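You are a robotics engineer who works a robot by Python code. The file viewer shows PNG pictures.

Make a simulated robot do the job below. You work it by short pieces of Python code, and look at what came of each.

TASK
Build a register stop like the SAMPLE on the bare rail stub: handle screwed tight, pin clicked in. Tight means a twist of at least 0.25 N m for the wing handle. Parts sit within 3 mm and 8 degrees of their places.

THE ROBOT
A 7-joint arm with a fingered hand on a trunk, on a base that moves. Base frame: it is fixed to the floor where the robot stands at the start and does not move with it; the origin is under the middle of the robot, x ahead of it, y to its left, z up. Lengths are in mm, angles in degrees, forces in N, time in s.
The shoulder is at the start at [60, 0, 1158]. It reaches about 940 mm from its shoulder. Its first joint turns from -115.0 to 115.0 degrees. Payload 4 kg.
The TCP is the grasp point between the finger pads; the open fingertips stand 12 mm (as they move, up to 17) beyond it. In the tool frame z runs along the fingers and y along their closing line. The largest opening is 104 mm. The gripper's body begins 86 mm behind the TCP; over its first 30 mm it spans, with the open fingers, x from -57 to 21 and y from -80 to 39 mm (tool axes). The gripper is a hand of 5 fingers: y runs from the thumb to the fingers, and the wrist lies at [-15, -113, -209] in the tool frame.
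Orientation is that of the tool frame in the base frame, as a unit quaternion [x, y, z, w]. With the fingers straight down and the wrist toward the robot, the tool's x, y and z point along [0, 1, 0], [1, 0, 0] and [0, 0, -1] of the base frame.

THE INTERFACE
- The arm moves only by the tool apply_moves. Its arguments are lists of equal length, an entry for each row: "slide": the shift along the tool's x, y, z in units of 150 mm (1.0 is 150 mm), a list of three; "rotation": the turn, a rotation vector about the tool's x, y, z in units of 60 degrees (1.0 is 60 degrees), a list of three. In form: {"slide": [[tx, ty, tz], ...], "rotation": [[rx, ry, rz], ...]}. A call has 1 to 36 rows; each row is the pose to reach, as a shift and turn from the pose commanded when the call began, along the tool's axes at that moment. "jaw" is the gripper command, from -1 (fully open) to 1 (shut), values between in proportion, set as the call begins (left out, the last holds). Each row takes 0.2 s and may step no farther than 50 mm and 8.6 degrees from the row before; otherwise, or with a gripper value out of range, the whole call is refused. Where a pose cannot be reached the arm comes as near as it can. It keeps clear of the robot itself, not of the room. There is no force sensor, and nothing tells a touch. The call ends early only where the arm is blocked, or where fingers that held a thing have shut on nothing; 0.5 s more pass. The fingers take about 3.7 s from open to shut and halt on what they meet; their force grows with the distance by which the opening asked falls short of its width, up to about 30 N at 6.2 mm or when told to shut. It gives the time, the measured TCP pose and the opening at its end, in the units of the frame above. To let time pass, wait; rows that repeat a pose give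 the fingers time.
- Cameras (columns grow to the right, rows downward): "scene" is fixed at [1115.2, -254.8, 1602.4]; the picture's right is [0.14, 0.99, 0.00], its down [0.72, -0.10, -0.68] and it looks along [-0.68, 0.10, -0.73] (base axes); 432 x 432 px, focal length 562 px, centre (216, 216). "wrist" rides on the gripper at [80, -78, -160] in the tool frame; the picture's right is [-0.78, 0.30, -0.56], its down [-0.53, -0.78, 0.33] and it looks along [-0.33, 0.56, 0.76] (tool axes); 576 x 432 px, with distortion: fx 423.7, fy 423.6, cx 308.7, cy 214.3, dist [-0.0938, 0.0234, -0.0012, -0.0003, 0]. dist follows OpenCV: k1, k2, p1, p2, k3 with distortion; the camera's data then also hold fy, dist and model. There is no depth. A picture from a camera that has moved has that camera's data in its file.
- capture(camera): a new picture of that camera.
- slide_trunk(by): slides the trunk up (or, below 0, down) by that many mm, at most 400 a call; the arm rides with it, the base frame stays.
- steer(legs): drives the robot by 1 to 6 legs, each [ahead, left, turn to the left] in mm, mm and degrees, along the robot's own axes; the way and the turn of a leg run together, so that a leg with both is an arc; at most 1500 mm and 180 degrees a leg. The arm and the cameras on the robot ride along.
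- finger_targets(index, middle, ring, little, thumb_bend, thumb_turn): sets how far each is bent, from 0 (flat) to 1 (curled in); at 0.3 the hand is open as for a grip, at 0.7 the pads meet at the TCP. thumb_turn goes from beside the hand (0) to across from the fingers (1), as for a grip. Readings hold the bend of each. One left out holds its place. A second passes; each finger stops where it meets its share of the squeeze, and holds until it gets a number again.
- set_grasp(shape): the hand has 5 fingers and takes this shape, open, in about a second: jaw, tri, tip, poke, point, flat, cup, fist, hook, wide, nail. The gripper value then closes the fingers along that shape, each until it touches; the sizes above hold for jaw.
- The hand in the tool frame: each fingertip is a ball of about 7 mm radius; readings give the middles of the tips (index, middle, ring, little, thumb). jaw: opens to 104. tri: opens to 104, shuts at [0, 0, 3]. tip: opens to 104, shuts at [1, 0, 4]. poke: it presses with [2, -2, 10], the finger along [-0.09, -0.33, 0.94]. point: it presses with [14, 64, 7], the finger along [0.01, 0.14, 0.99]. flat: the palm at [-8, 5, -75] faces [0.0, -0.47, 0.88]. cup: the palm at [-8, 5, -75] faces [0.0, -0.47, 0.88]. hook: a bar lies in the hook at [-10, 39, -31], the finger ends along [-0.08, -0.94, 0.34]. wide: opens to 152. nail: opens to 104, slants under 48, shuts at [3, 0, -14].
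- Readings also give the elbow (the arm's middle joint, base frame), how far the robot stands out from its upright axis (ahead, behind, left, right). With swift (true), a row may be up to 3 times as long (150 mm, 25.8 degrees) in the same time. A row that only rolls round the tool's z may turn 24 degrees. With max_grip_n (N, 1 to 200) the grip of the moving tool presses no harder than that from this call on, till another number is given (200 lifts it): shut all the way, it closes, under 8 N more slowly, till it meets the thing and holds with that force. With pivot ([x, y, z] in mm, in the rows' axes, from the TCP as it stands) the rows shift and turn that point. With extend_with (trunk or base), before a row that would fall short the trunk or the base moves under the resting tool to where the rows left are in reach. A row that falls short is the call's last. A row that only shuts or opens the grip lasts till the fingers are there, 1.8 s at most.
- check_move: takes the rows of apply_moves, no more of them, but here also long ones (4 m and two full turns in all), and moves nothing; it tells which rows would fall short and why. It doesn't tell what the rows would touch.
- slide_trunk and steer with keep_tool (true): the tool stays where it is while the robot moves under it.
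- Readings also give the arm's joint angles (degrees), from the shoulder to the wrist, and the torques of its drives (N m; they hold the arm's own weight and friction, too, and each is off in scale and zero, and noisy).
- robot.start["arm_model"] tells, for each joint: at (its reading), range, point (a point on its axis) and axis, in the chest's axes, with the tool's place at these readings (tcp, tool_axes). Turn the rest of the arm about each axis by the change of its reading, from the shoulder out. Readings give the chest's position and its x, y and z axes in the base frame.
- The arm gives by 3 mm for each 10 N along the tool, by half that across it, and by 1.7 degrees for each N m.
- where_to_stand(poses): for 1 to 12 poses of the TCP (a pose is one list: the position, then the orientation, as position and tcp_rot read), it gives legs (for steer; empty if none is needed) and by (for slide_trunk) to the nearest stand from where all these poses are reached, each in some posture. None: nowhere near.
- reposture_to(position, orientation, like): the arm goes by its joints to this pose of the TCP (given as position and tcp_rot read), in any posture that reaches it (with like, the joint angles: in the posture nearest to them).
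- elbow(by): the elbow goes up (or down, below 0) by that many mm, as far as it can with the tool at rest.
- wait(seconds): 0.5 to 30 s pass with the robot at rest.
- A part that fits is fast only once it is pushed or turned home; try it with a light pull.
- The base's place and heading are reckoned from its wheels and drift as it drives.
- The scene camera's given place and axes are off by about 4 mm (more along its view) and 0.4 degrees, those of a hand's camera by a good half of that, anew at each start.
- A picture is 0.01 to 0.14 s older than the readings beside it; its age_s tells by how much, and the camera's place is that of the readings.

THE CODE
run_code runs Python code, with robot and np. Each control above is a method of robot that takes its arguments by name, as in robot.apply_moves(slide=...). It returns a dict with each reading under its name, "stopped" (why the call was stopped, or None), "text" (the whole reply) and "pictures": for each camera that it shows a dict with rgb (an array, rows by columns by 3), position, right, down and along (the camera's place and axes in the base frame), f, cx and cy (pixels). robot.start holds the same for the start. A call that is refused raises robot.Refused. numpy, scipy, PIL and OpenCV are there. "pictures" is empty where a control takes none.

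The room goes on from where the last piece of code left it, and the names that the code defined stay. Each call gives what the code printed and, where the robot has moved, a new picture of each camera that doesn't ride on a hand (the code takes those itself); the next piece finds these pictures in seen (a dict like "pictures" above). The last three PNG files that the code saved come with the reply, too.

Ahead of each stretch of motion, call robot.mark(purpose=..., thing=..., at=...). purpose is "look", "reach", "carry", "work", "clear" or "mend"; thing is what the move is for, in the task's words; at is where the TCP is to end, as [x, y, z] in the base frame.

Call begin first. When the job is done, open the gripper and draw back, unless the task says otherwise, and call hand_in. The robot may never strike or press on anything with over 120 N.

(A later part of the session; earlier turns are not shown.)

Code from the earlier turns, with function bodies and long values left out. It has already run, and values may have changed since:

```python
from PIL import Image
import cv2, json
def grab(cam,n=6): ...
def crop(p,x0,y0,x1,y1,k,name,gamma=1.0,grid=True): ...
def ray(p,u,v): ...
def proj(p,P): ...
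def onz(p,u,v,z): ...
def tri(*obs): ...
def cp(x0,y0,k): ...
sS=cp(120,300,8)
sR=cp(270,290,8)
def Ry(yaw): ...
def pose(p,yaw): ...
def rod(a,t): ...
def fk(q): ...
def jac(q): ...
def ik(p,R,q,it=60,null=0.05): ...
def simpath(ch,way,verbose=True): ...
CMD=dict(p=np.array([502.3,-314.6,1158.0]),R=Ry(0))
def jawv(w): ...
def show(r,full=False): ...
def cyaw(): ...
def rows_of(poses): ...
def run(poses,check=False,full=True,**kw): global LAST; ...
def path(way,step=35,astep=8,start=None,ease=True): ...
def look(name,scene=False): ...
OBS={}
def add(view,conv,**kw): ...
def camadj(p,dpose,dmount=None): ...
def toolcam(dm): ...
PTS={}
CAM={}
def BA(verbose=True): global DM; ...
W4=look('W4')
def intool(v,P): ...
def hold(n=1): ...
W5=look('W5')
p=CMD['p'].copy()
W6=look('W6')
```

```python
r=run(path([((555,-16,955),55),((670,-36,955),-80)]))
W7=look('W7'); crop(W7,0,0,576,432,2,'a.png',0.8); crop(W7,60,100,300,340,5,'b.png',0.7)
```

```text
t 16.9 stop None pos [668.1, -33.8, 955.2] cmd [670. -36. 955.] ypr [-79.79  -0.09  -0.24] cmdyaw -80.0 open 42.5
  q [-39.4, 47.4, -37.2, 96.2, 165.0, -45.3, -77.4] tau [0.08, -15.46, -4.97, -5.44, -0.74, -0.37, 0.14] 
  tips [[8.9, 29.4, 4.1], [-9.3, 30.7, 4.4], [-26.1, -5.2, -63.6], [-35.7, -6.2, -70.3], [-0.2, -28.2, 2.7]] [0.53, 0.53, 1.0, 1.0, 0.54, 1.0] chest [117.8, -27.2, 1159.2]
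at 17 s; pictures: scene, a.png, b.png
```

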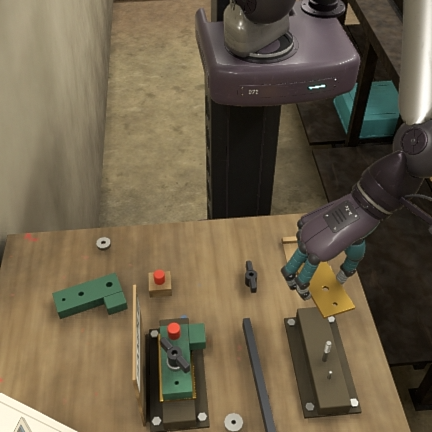

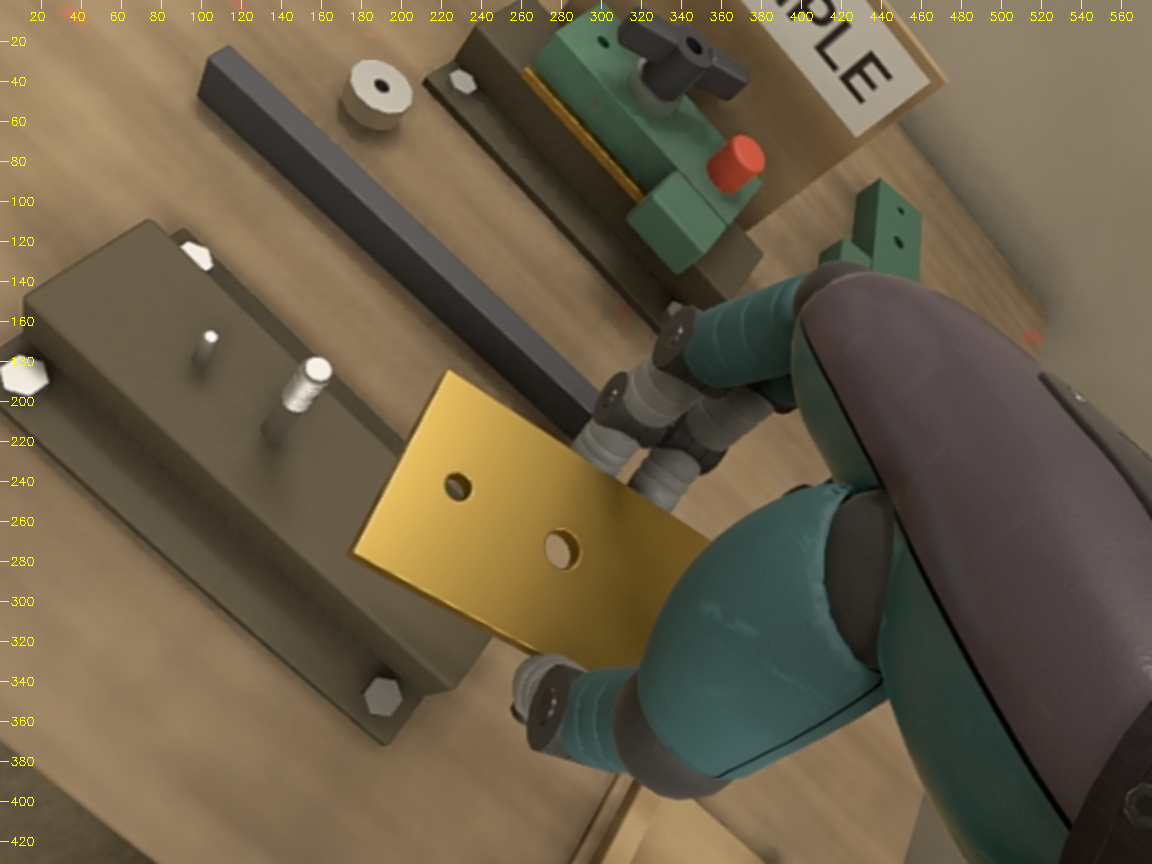

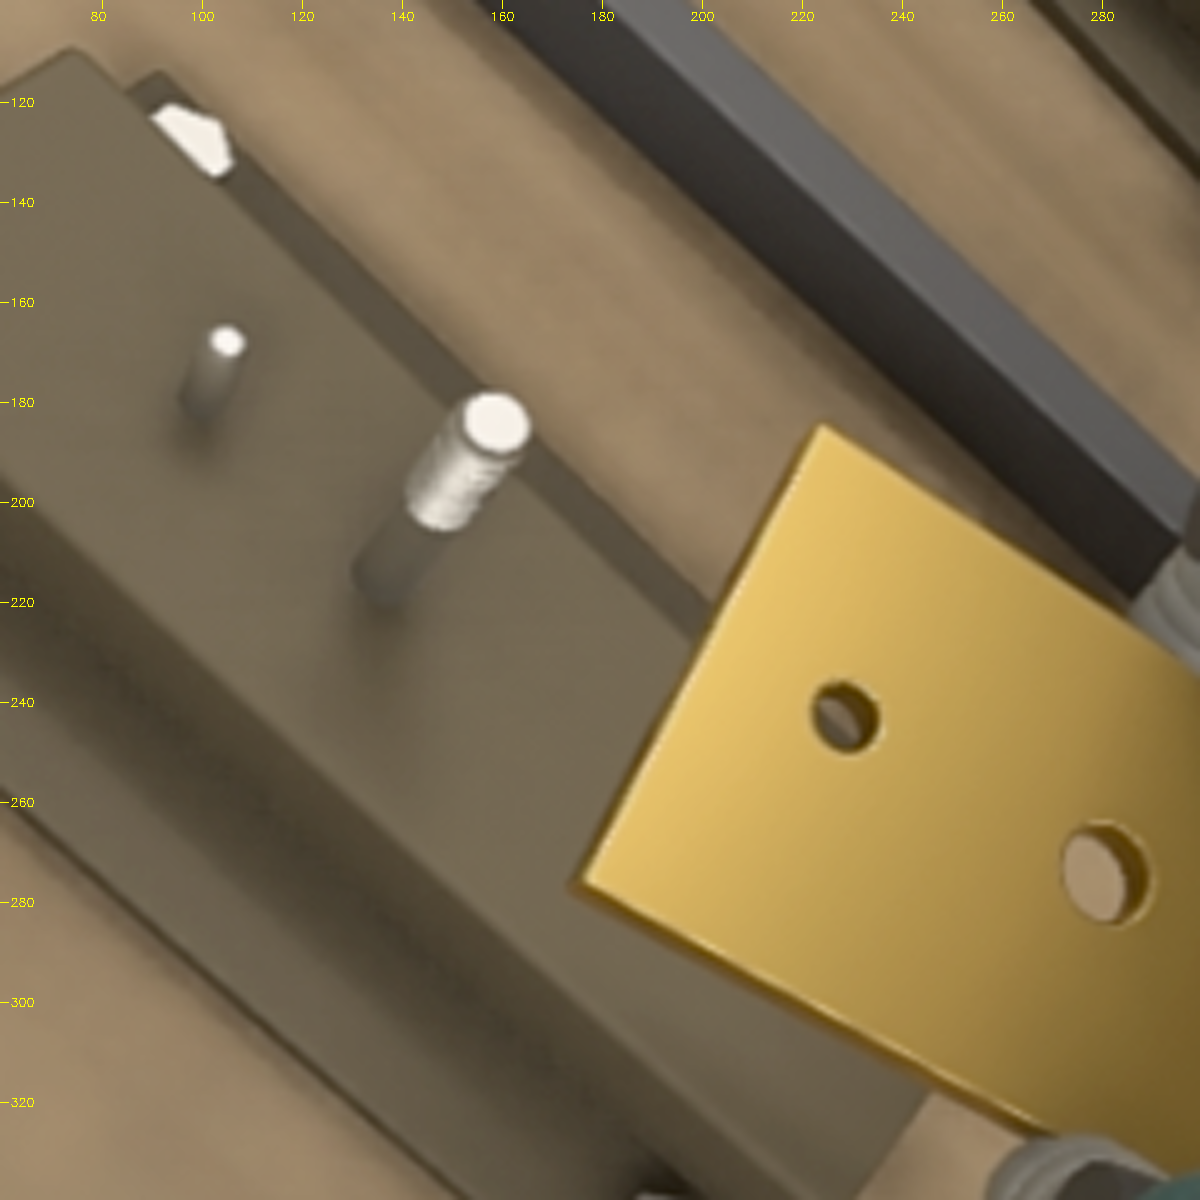

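```python
crop(W7,170,0,400,150,5,'a.png',0.7); crop(W7,0,100,250,380,4,'b.png',0.7)
S7=grab('scene'); crop(S7,290,255,370,335,12,'c.png',0.8)
```

```text
at 17 s; pictures: a.png, b.png, c.png
```

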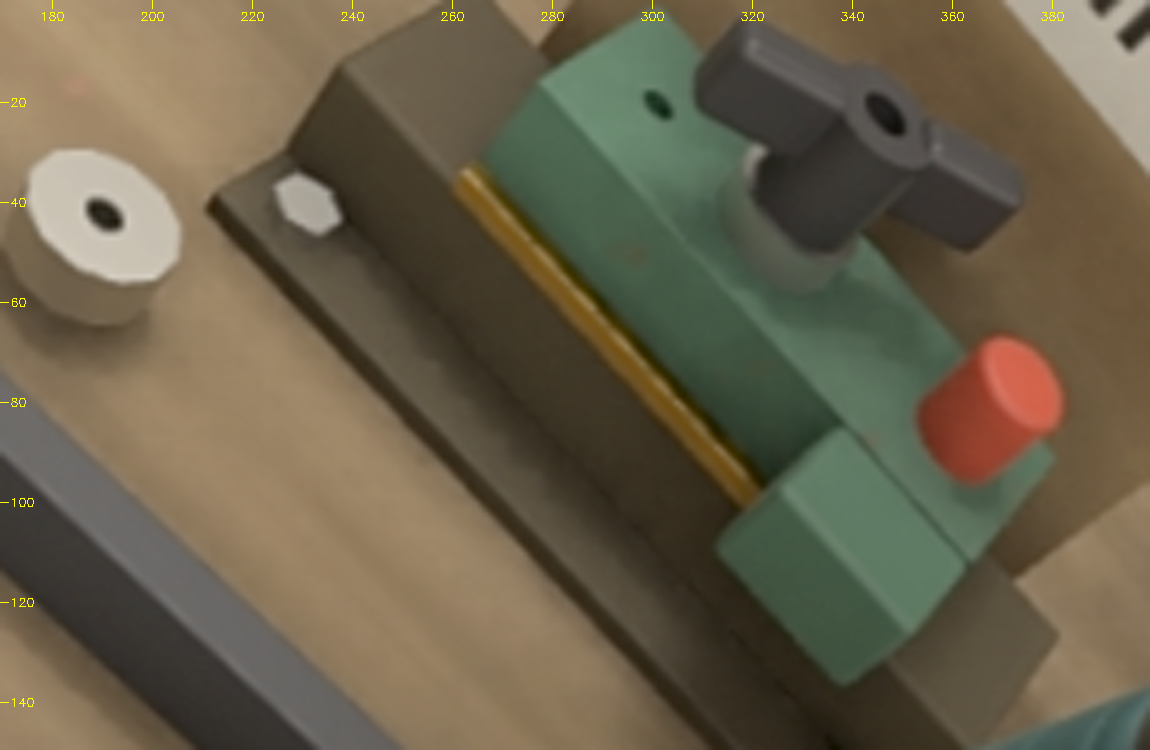

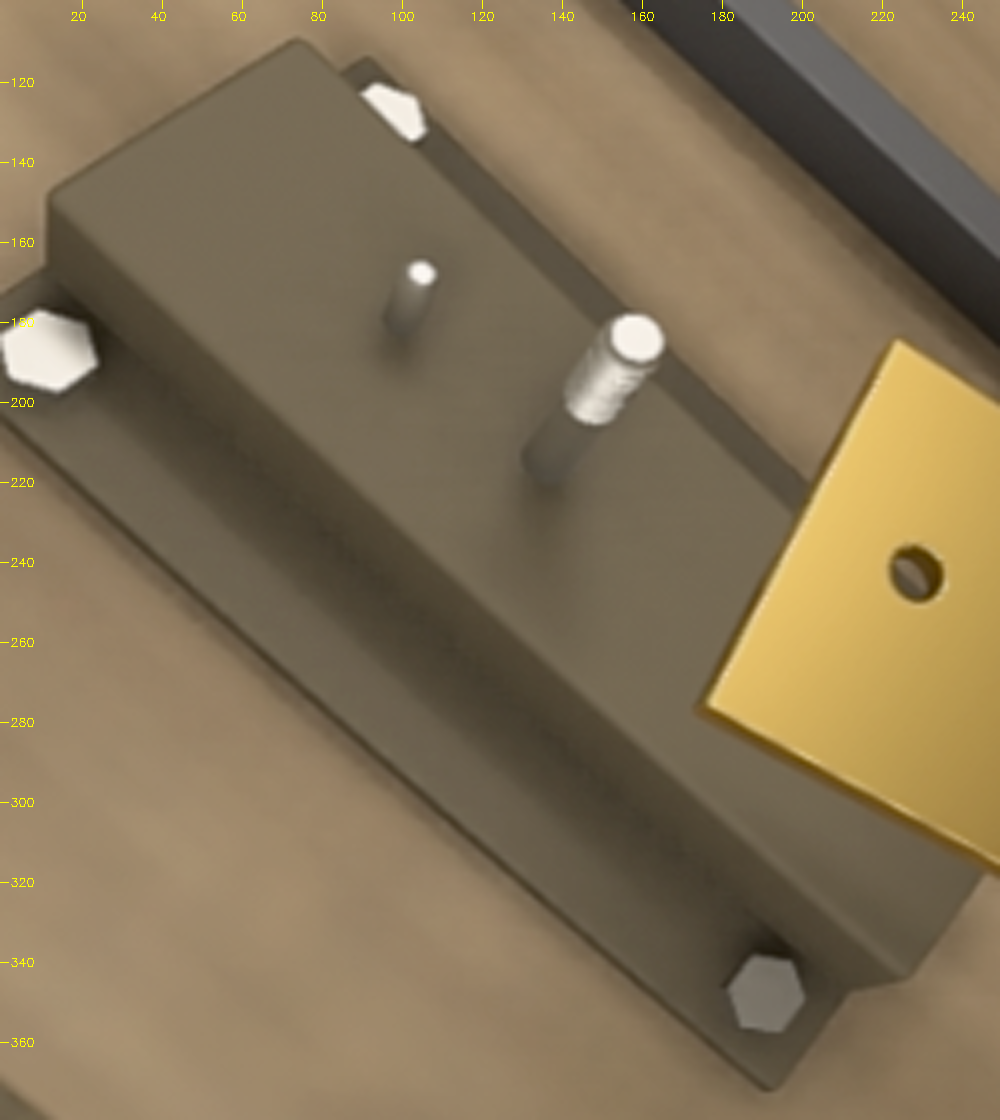

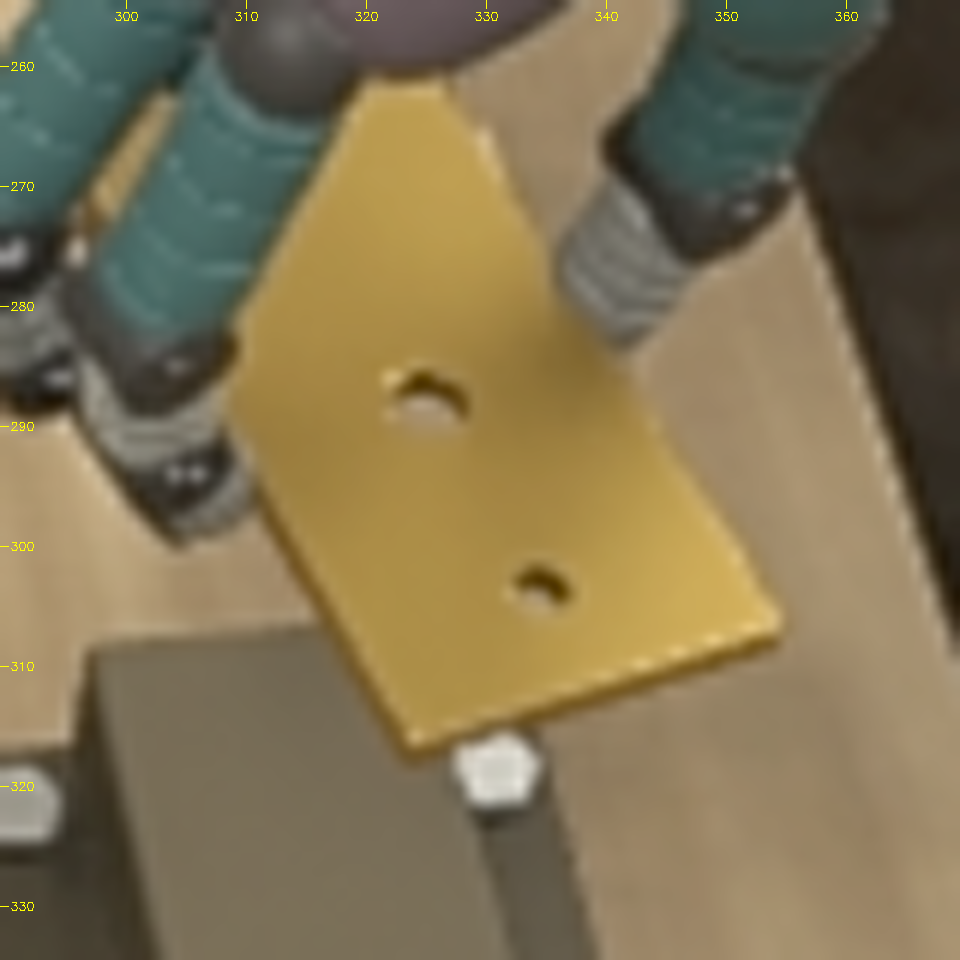

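```python
add('W7',cp(170,0,5),spacer=(104,215),S_b3=(308,204),S_handle=(886,114),S_pin=(1021,385),S_small=(658,105),S_g5=(781,488),S_g4=(908,641))
add('W7',cp(0,100,4),bolt4=(49,351),bolt2=(766,993),rail_c4=(297,37),rail_c3=(48,194),rail_c2=(910,977))
add('W7',cp(60,100,5),dowel=(227,341),stud=(497,422))
add('W7',cp(0,0,2),g_small=(901.5,211),g_mid=(899,242.5))
add('S',sR,stud=(471,424)); add('S',sS,S_small=(453,663))
add('W7',cp(60,100,5),h_c1=(581,881),h_c2=(822,423),h_small=(846,717),h_big=(1107,873))
add('S',cp(290,255,12),h_c1=(787,625),h_c2=(412,750),h_small=(540,590),h_big=(430,404))
BA(['stud','dowel','rail_c1','rail_c2','rail_c3','rail_c4','bolt1','bolt2','bolt3','bolt4','S_pin','S_handle','S_small','blue','red1','g_mid','washer','handle','pin_top','h_c1','h_c2','h_small','h_big','p_big'])
print(intool('W7',[PTS[k] for k in ['h_small','h_big','h_c1','h_c2']]))
print(intool('W4',[PTS[k] for k in ['p_small','p_big','p_c1','p_c2']]))
```

```text
scene [ 3.61  3.51 -2.39 -0.18  0.12 -0.31] mount [-2.14 -3.38 -0.38  0.05 -0.13  0.05]
W0 [-1.84  0.5   0.28 -0.03  0.01 -0.08] tcp-cmd [-0.67  1.03  0.55] rms 0.17
W1 [-0.01 -0.18 -0.69 -0.   -0.04 -0.  ] tcp-cmd [-0.61  2.08  0.23] rms 0.18
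W2 [-0.04  0.18  0.68  0.02 -0.03 -0.06] tcp-cmd [-1.64  1.81  0.01] rms 0.20
W3 [-0.08 -0.26 -0.89 -0.01 -0.01 -0.  ] tcp-cmd [-2.69  1.27  1.07] rms 0.13
W4 [ 0.29  0.02  0.59 -0.    0.01  0.01] tcp-cmd [-2.45  2.1   0.62] rms 0.10
W7 [-0.12  0.12  0.02  0.04 -0.02  0.07] tcp-cmd [ 0.07  1.99 -0.12] rms 0.19
washer [ 457.9  -354.46  854.38] 3 0.10
g_mid [ 571.47 -389.03  866.72] 4 0.15
pin_top [ 564.19 -263.32  883.99] 3 0.18
handle [ 575.77 -115.19  869.29] 3 0.22
rail_c1 [656.42 -59.02 875.9 ] 4 0.31
rail_c2 [658.61 -17.18 876.1 ] 4 0.42
bolt1 [666.97 -69.68 858.07] 4 0.20
bolt2 [670.43  -7.33 858.04] 4 0.52
S_pin [ 689.18 -249.88  919.2 ] 4 0.35
S_handle [ 735.3  -252.55  932.66] 4 0.21
blue [ 626.61 -231.9   847.42] 3 0.35
red1 [ 480.33 -385.7   847.16] 3 0.51
p_big [523.97 -11.28 863.39] 4 0.33
bolt3 [802.8  -76.94 858.02] 2 0.07
bolt4 [806.15 -14.96 858.05] 2 0.14
rail_c4 [814.85 -67.65 875.77] 3 0.42
dowel [774.56 -44.32 892.85] 3 0.20
S_small [ 763.28 -254.2   902.11] 2 0.08
stud [746.51 -42.8  922.25] 2 0.10
h_c1 [715.13  -0.49 953.37] 2 0.07
h_c2 [724.28 -47.62 953.37] 2 0.41
h_small [706.24 -26.87 953.2 ] 2 0.12
h_big [678.7  -32.15 953.32] 2 0.17
[[ 36.87  -0.64   1.59]
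 [  8.83  -0.32   1.53]
 [ 50.28 -25.03   1.27]
 [ 50.95  22.97   1.48]]
[[ 36.85  -1.14   1.71]
 [  8.73  -1.16   1.72]
 [ 50.69 -25.22   1.72]
 [ 50.65  22.84   1.86]]
at 17 s; pictures: none, as the robot has not moved
```

```python
def tcp_for(target,pt,yaw): return np.array(target,float)-Ry(yaw).apply(pt)
hb=np.array([8.83,-0.32,1.53]); off=np.array([0.07,2,-0.1]); yaw=-93.7
pc=tcp_for(PTS['stud']+[0,0,7.5],hb,yaw)-off; print(pc)
r=run(path([(pc+[-8,0,10],yaw),(pc,yaw)],step=22))
W8=look('W8'); S8=grab('scene')
def overlay(p,cam,P,x0,y0,x1,y1,k,name,gamma=0.7):
    crop(p,x0,y0,x1,y1,k,name,gamma); im=np.array(Image.open(name))
    for u,v in proj(cam,P): cv2.circle(im,(int((u-x0+.5)*k),int((v-y0+.5)*k)),2,(255,0,255),-1)
    Image.fromarray(im).save(name)
crop(W8,80,160,330,410,5,'a.png',0.7); crop(S8,295,310,375,390,12,'b.png',0.8)
```

```text
[737.61 -44.55 931.38]
t 19.0 stop None pos [733.7, -43.0, 933.2] cmd [737.61 -44.55 931.38] ypr [-93.55   0.11  -0.23] cmdyaw -93.7 open 42.6
  q [-24.1, 56.8, -23.8, 74.3, 161.7, -61.3, -67.2] tau [-0.04, -19.98, -4.58, -5.87, -0.88, -0.47, 0.08] 
  tips [[7.9, 28.2, 3.9], [-7.6, 30.3, 4.1], [-25.0, -4.1, -65.0], [-36.1, -4.9, -71.3], [-0.2, -28.2, 2.7]] [0.53, 0.53, 1.0, 1.0, 0.54, 1.0] chest [118.6, -27.7, 1158.7]
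at 19 s; pictures: scene, a.png, b.png
```

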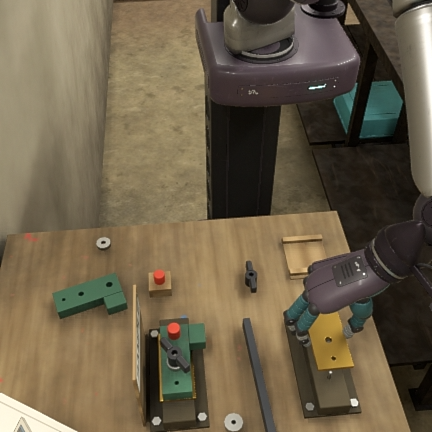

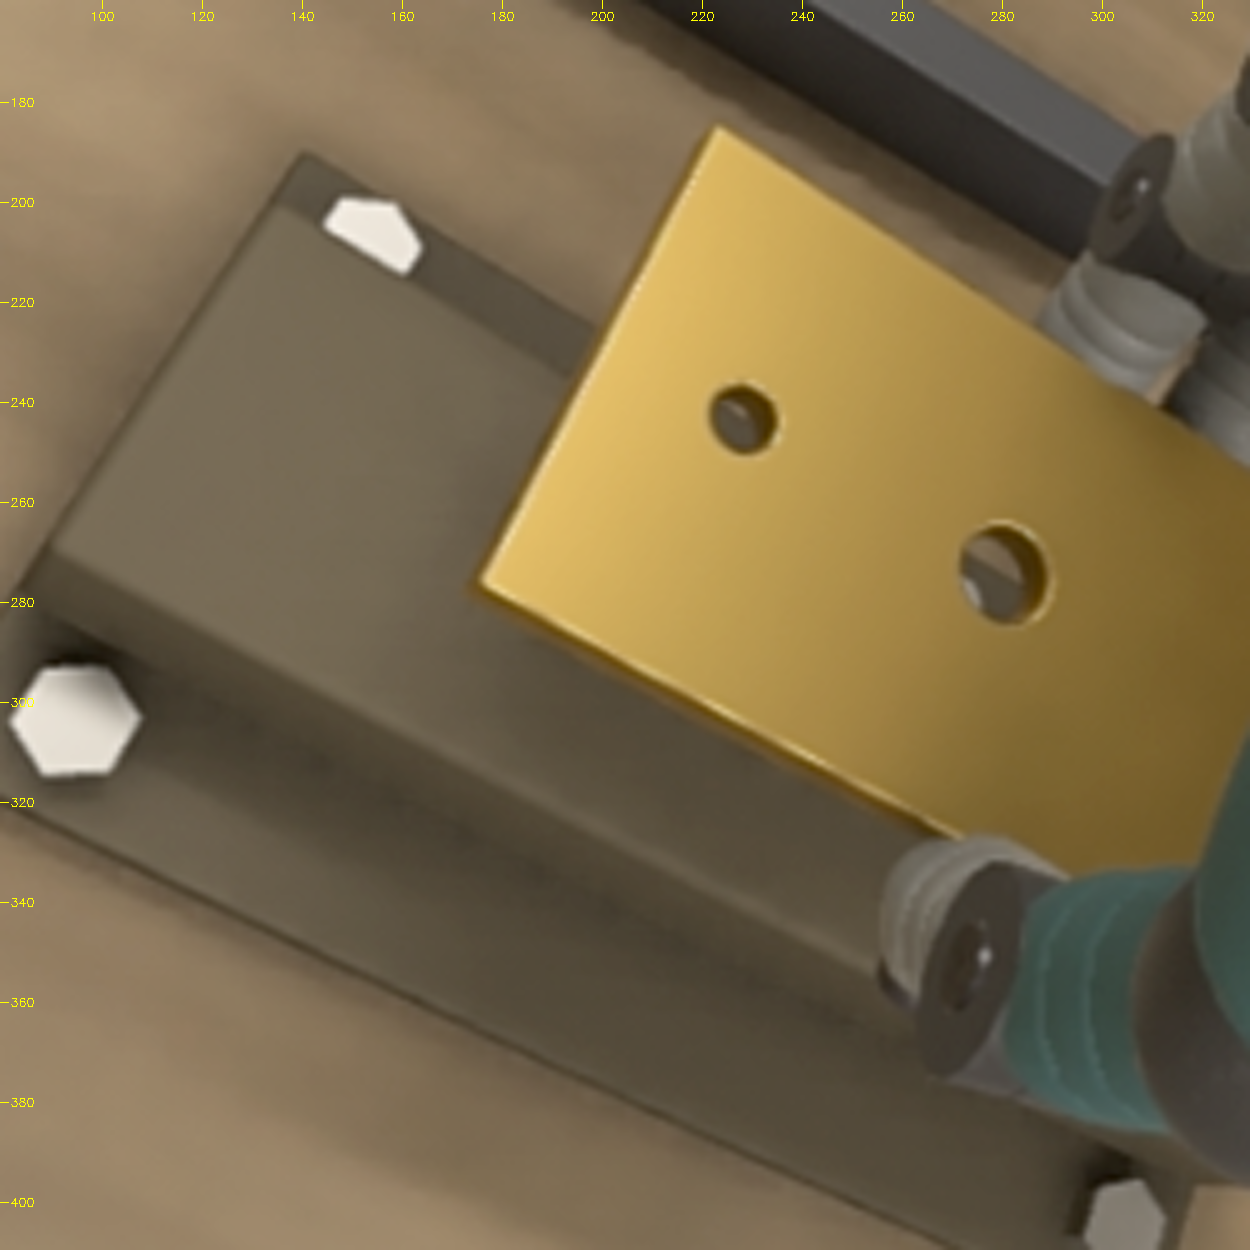

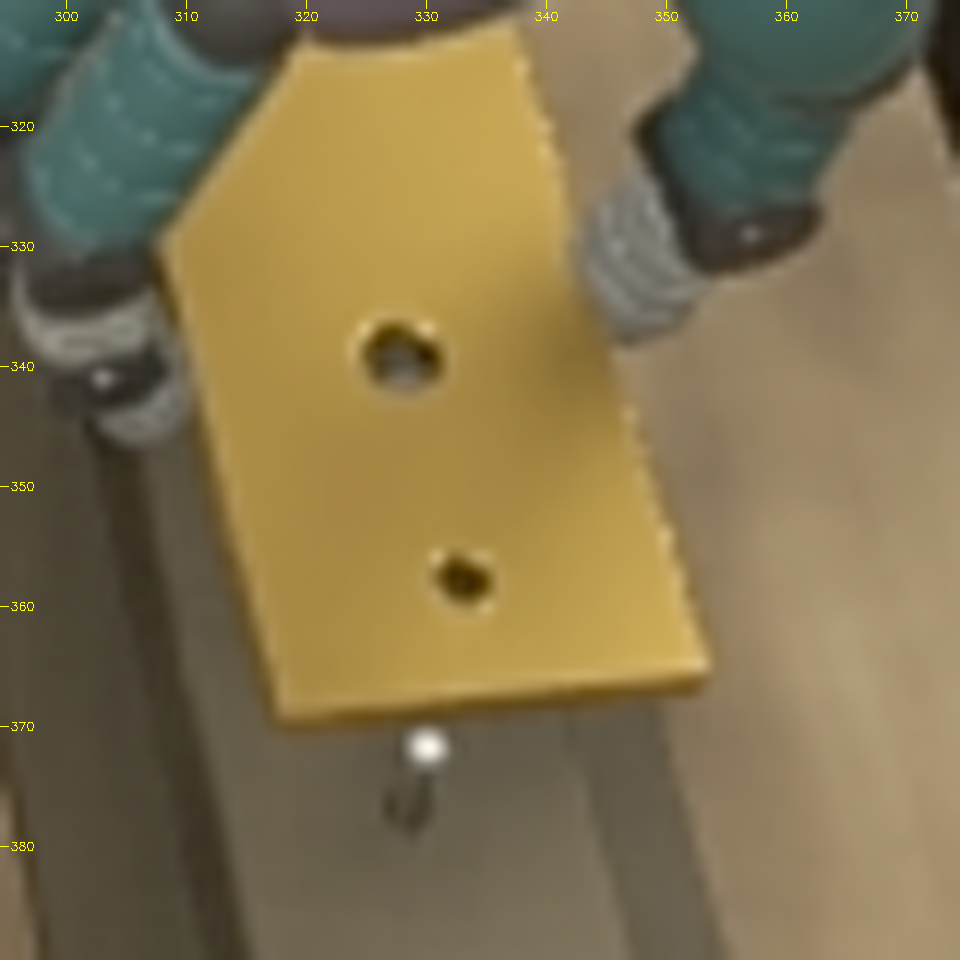

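```python
c8=cp(80,160,5)
add('W8',c8,bolt4=(75,719),rail_c3=(50,546),rail_c4=(273,200),bolt2=(1125,1224),base_c4=(303,149),k_c1=(479,583),k_c2=(717,123),k_small=(744,419),k_big=(1005,573))
add('W7',cp(0,100,4),base_c4=(367,56)); add('W1',cp(0,0,5),base_c4=(539,164)); add('S',sR,base_c4=(277,1020))
add('S',cp(295,310,12),k_c1=(712,672),k_c2=(279,718),k_small=(465,580),k_big=(402,360))
BA(['stud','dowel','rail_c3','rail_c4','bolt2','bolt4','base_c4','k_c1','k_c2','k_small','k_big'])
print(intool('W8',[PTS[k] for k in ['k_small','k_big','k_c1','k_c2']]))
def circ(c,rad,n=24): a=np.linspace(0,2*np.pi,n,endpoint=False); return np.array(c)+rad*np.stack([np.cos(a),np.sin(a),0*a],1)
overlay(W8,CAM['W8'],np.vstack([circ(PTS['stud'],3.2),circ(PTS['k_big'],4.8),circ(PTS['k_big']-[0,0,4],4.8),circ(PTS['k_small'],3.3)]),210,225,300,305,12,'a.png')
overlay(W7,CAM['W7'],np.vstack([circ(PTS['stud'],3.2),circ(PTS['stud']-[0,0,20],4),circ(PTS['stud']-[0,0,46.3],4),circ(PTS['dowel']-[0,0,17],2.5)]),85,150,175,230,12,'b.png')
```

```text
scene [ 3.02  3.84 -2.35 -0.19  0.1  -0.29] mount [-1.86 -3.25 -0.37  0.09 -0.17  0.07]
W0 [-1.75  0.52  0.34 -0.02 -0.   -0.05] tcp-cmd [-0.58  1.05  0.61] rms 0.18
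W1 [ 0.06 -0.12 -0.65 -0.   -0.04  0.03] tcp-cmd [-0.54  2.14  0.27] rms 0.19
W2 [-0.06  0.24  0.67  0.02 -0.03 -0.04] tcp-cmd [-1.66  1.88  0.01] rms 0.20
W3 [-0.09 -0.28 -0.91 -0.01 -0.01 -0.  ] tcp-cmd [-2.7   1.25  1.05] rms 0.13
W4 [ 0.32 -0.03  0.6  -0.    0.01  0.01] tcp-cmd [-2.42  2.04  0.63] rms 0.11
W7 [-0.51  0.1   0.17  0.03 -0.03  0.12] tcp-cmd [-0.32  1.97  0.03] rms 0.18
W8 [ 0.31 -0.04 -0.23  0.04  0.02 -0.1 ] tcp-cmd [-1.22  0.57  0.35] rms 0.13
bolt2 [670.17  -7.48 858.1 ] 5 0.59
bolt4 [805.94 -14.85 858.07] 3 0.21
rail_c4 [814.53 -67.61 875.91] 4 0.50
dowel [774.3  -44.29 892.88] 3 0.25
rail_c3 [816.62 -25.04 876.12] 2 0.41
stud [746.26 -42.74 922.39] 2 0.14
base_c4 [813.9  -86.17 852.25] 4 0.32
k_c1 [788.43 -22.05 930.4 ] 2 0.02
k_c2 [786.26 -70.03 930.  ] 2 0.17
k_small [773.56 -45.38 930.28] 2 0.02
k_big [745.42 -44.31 929.86] 2 0.16
[[ 37.18  -1.01   1.37]
 [  9.04  -0.26   1.85]
 [ 50.52 -25.24   1.23]
 [ 51.45  22.77   1.61]]
at 19 s; pictures: a.png, b.png
```

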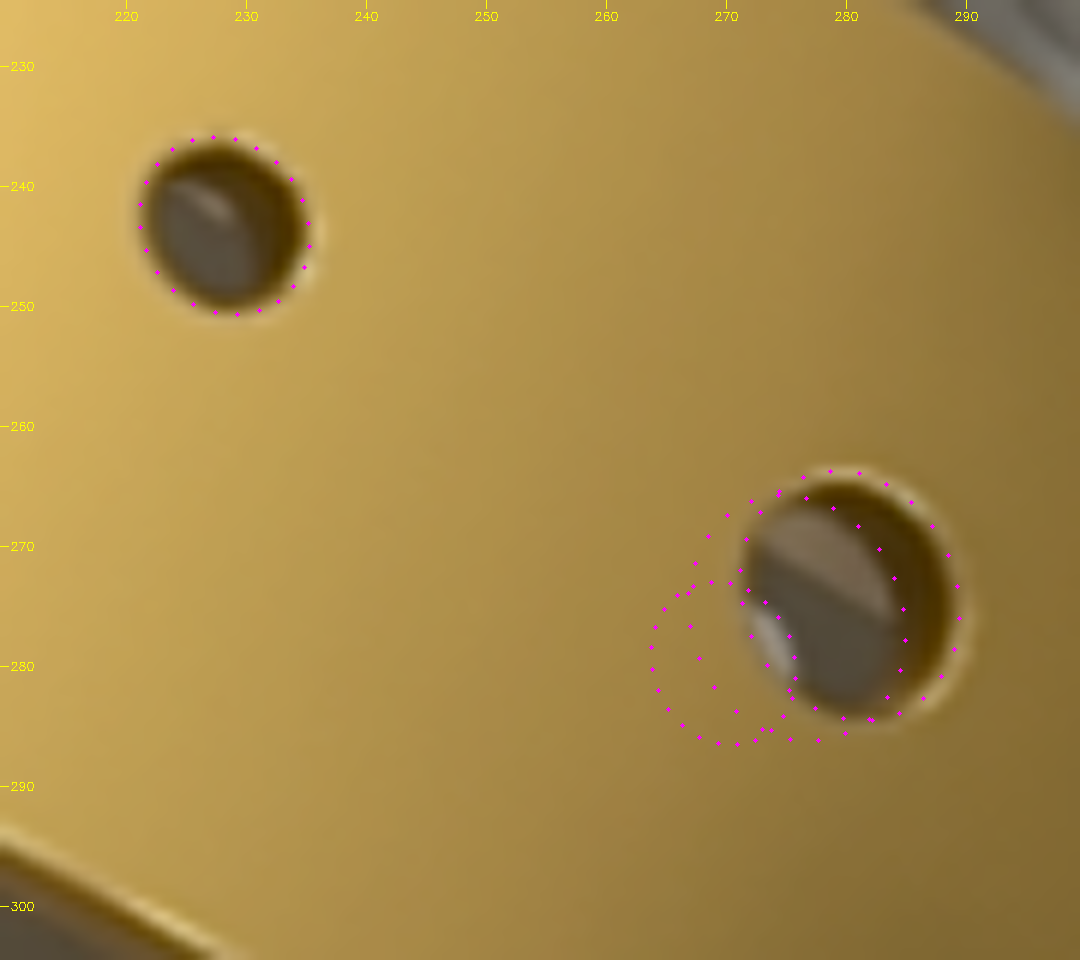

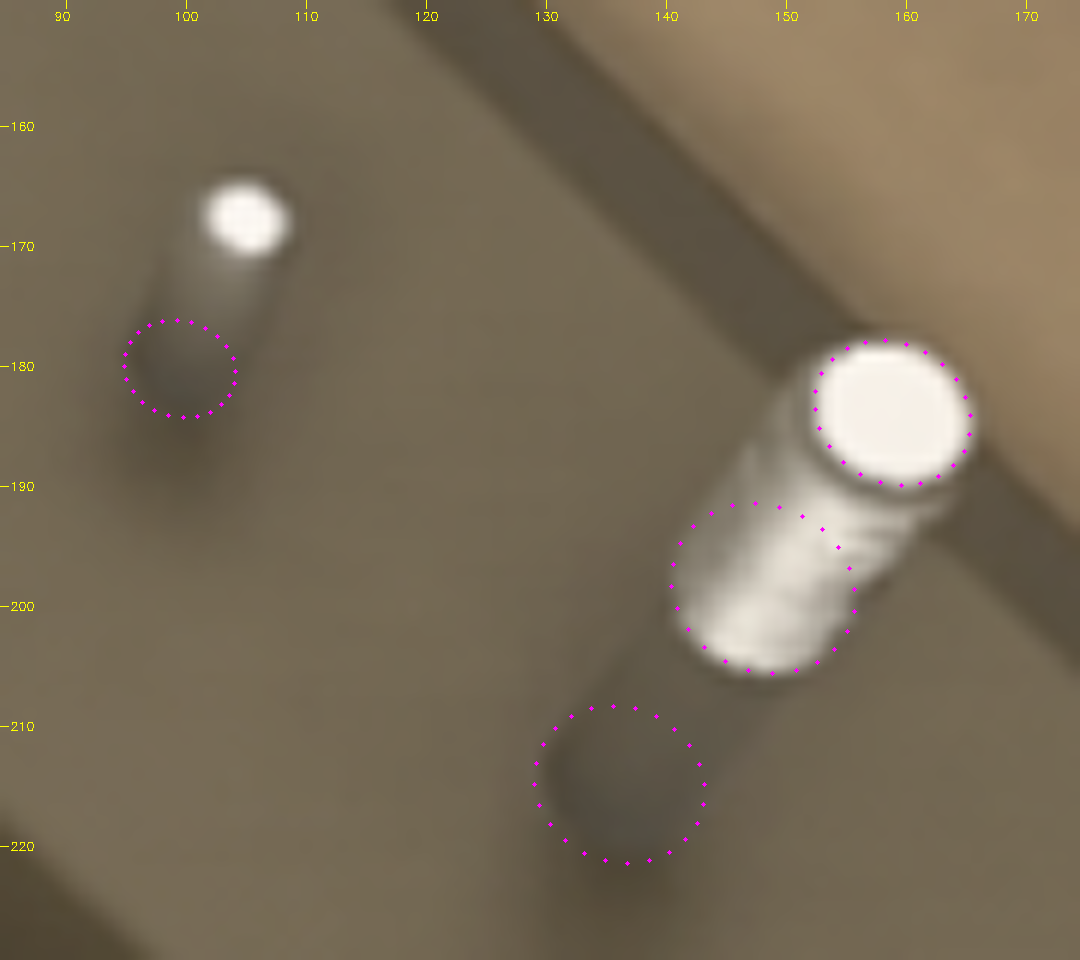

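```python
yaw=-94.3; p=CMD['p']+[0.8,1.55,0]
r=run([(p+[0,0,d],Ry(yaw)) for d in (-0.3,-1.5,-4,-7,-10)])
W9=look('W9'); S9=grab('scene')
crop(W9,80,160,330,410,5,'a.png',0.7); crop(S9,295,310,375,390,12,'b.png',0.8)
```

```text
t 20.6 stop None pos [735.4, -40.9, 922.5] cmd [738.41 -43.   921.38] ypr [-93.9    0.11  -0.12] cmdyaw -94.3 open 42.5
  q [-19.1, 56.8, -15.0, 73.4, 153.9, -62.9, -61.6] tau [-0.37, -19.77, -3.64, -6.05, -0.87, -0.52, 0.12] 
  tips [[7.9, 28.2, 3.9], [-8.3, 28.9, 4.1], [-25.0, -4.1, -65.0], [-36.1, -4.9, -71.3], [-0.2, -28.2, 2.7]] [0.53, 0.53, 1.0, 1.0, 0.54, 1.0] chest [118.6, -27.7, 1159.2]
at 21 s; pictures: scene, a.png, b.png
```

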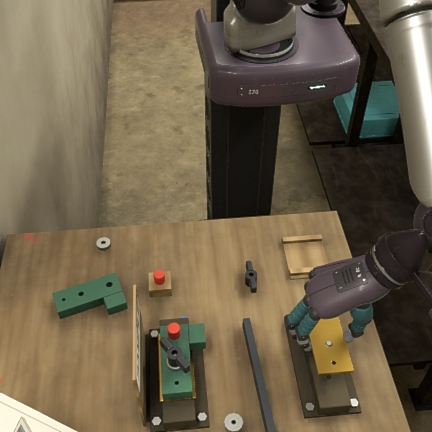

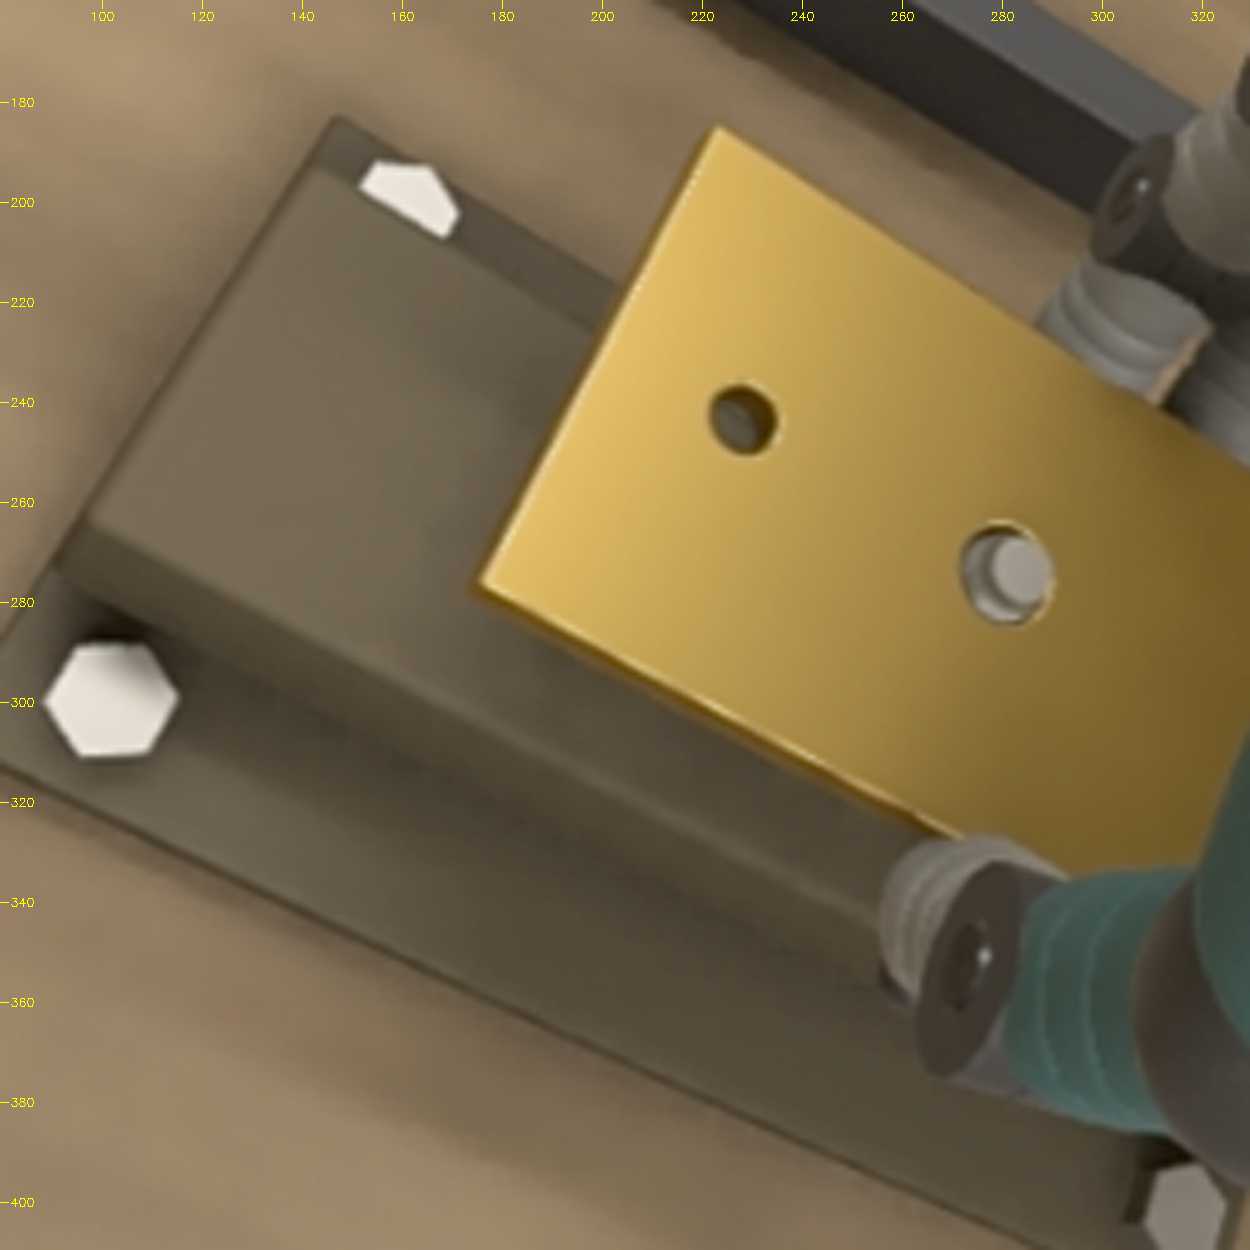

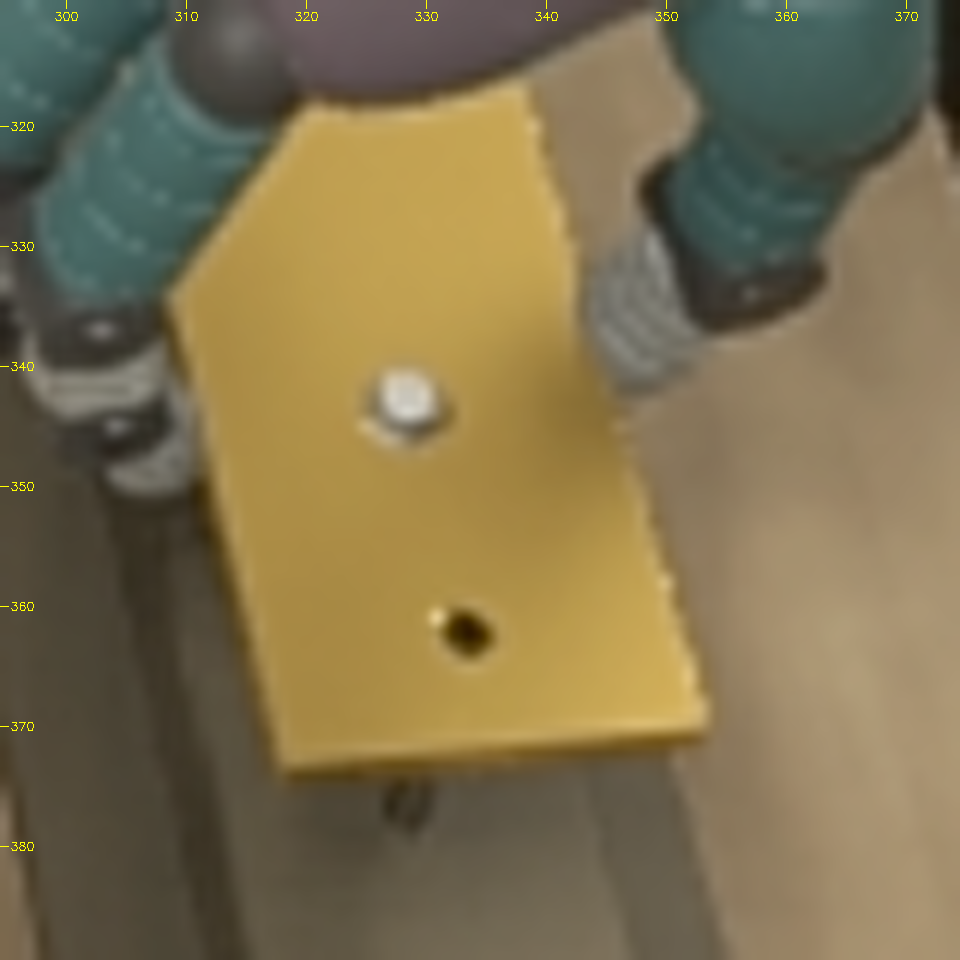

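```python
p=CMD['p'].copy()
r=run([(p+[0,0,d],Ry(yaw)) for d in (-4,-10,-16,-21,-24,-27,-29)])
W10=look('W10')
crop(W10,80,140,340,400,4,'a.png',0.7)
```

```text
t 22.5 stop None pos [735.9, -41.6, 893.5] cmd [738.41 -43.   892.38] ypr [-93.9    0.11  -0.12] cmdyaw -94.3 open 42.5
  q [-12.4, 59.1, -3.9, 72.8, 143.6, -63.7, -54.7] tau [-0.27, -20.2, -2.55, -6.36, -0.75, -0.64, 0.08] 
  tips [[7.9, 27.2, 3.9], [-7.9, 30.5, 5.0], [-25.0, -4.1, -65.0], [-36.1, -4.9, -71.3], [-0.2, -28.2, 2.7]] [0.54, 0.53, 1.0, 1.0, 0.54, 1.0] chest [118.7, -27.8, 1158.8]
at 22 s; pictures: scene, a.png
```

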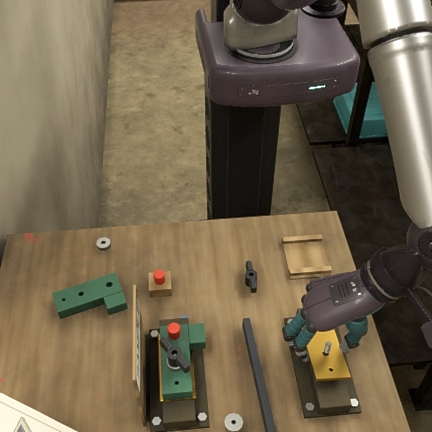

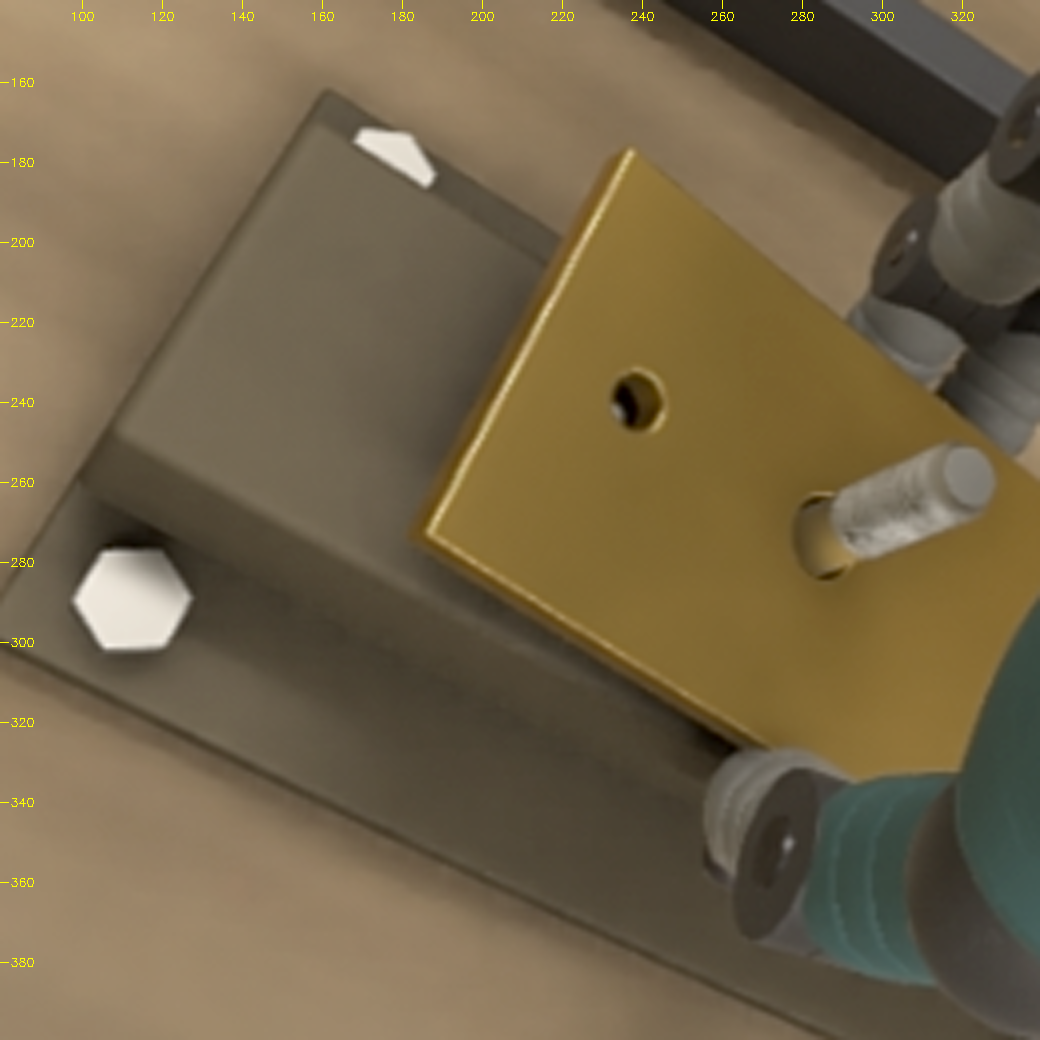

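```python
S10=grab('scene'); crop(S10,295,320,375,400,12,'b.png',0.8); crop(W10,175,165,305,295,9,'a.png',0.7)
c10=cp(80,140,4)
add('W10',c10,bolt4=(132,599),rail_c3=(113,430),base_c4=(328,87))
add('W9',c8,bolt4=(111,700),rail_c3=(85,518),rail_c4=(309,163),bolt2=(1185,1213),base_c4=(338,113),stud=(1023,570))
add('W10',c10,stud=(969,478))
BA(['stud','dowel'])
```

```text
scene [ 2.26  4.7  -2.35 -0.19  0.09 -0.24] mount [-1.98 -3.09 -0.39  0.09 -0.16  0.01]
W0 [-1.66  0.58  0.4  -0.02 -0.01 -0.06] tcp-cmd [-0.48  1.11  0.68] rms 0.18
W1 [ 0.05  0.01 -0.59  0.01 -0.06  0.02] tcp-cmd [-0.55  2.27  0.33] rms 0.19
W10 [ 0.21 -0.17 -0.57  0.07  0.03  0.1 ] tcp-cmd [-0.96  0.6   1.06] rms 0.14
W2 [-0.03  0.26  0.78  0.02 -0.04 -0.05] tcp-cmd [-1.64  1.89  0.11] rms 0.20
W3 [-0.02 -0.31 -0.87 -0.01 -0.01 -0.  ] tcp-cmd [-2.63  1.22  1.09] rms 0.13
W4 [ 0.38 -0.07  0.77 -0.    0.01  0.01] tcp-cmd [-2.37  2.01  0.8 ] rms 0.11
W7 [-0.87  0.42  0.51  0.02 -0.05  0.11] tcp-cmd [-0.68  2.29  0.37] rms 0.20
W8 [-0.04  0.39  0.22  0.02  0.03 -0.13] tcp-cmd [-1.56  1.    0.8 ] rms 0.12
W9 [ 0.3  -0.73 -0.63 -0.   -0.02 -0.04] tcp-cmd [-1.1   1.04  0.94] rms 0.10
dowel [773.95 -44.02 893.53] 3 0.24
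stud [745.9 -42.4 923.1] 4 0.16
at 22 s; pictures: b.png, a.png
```

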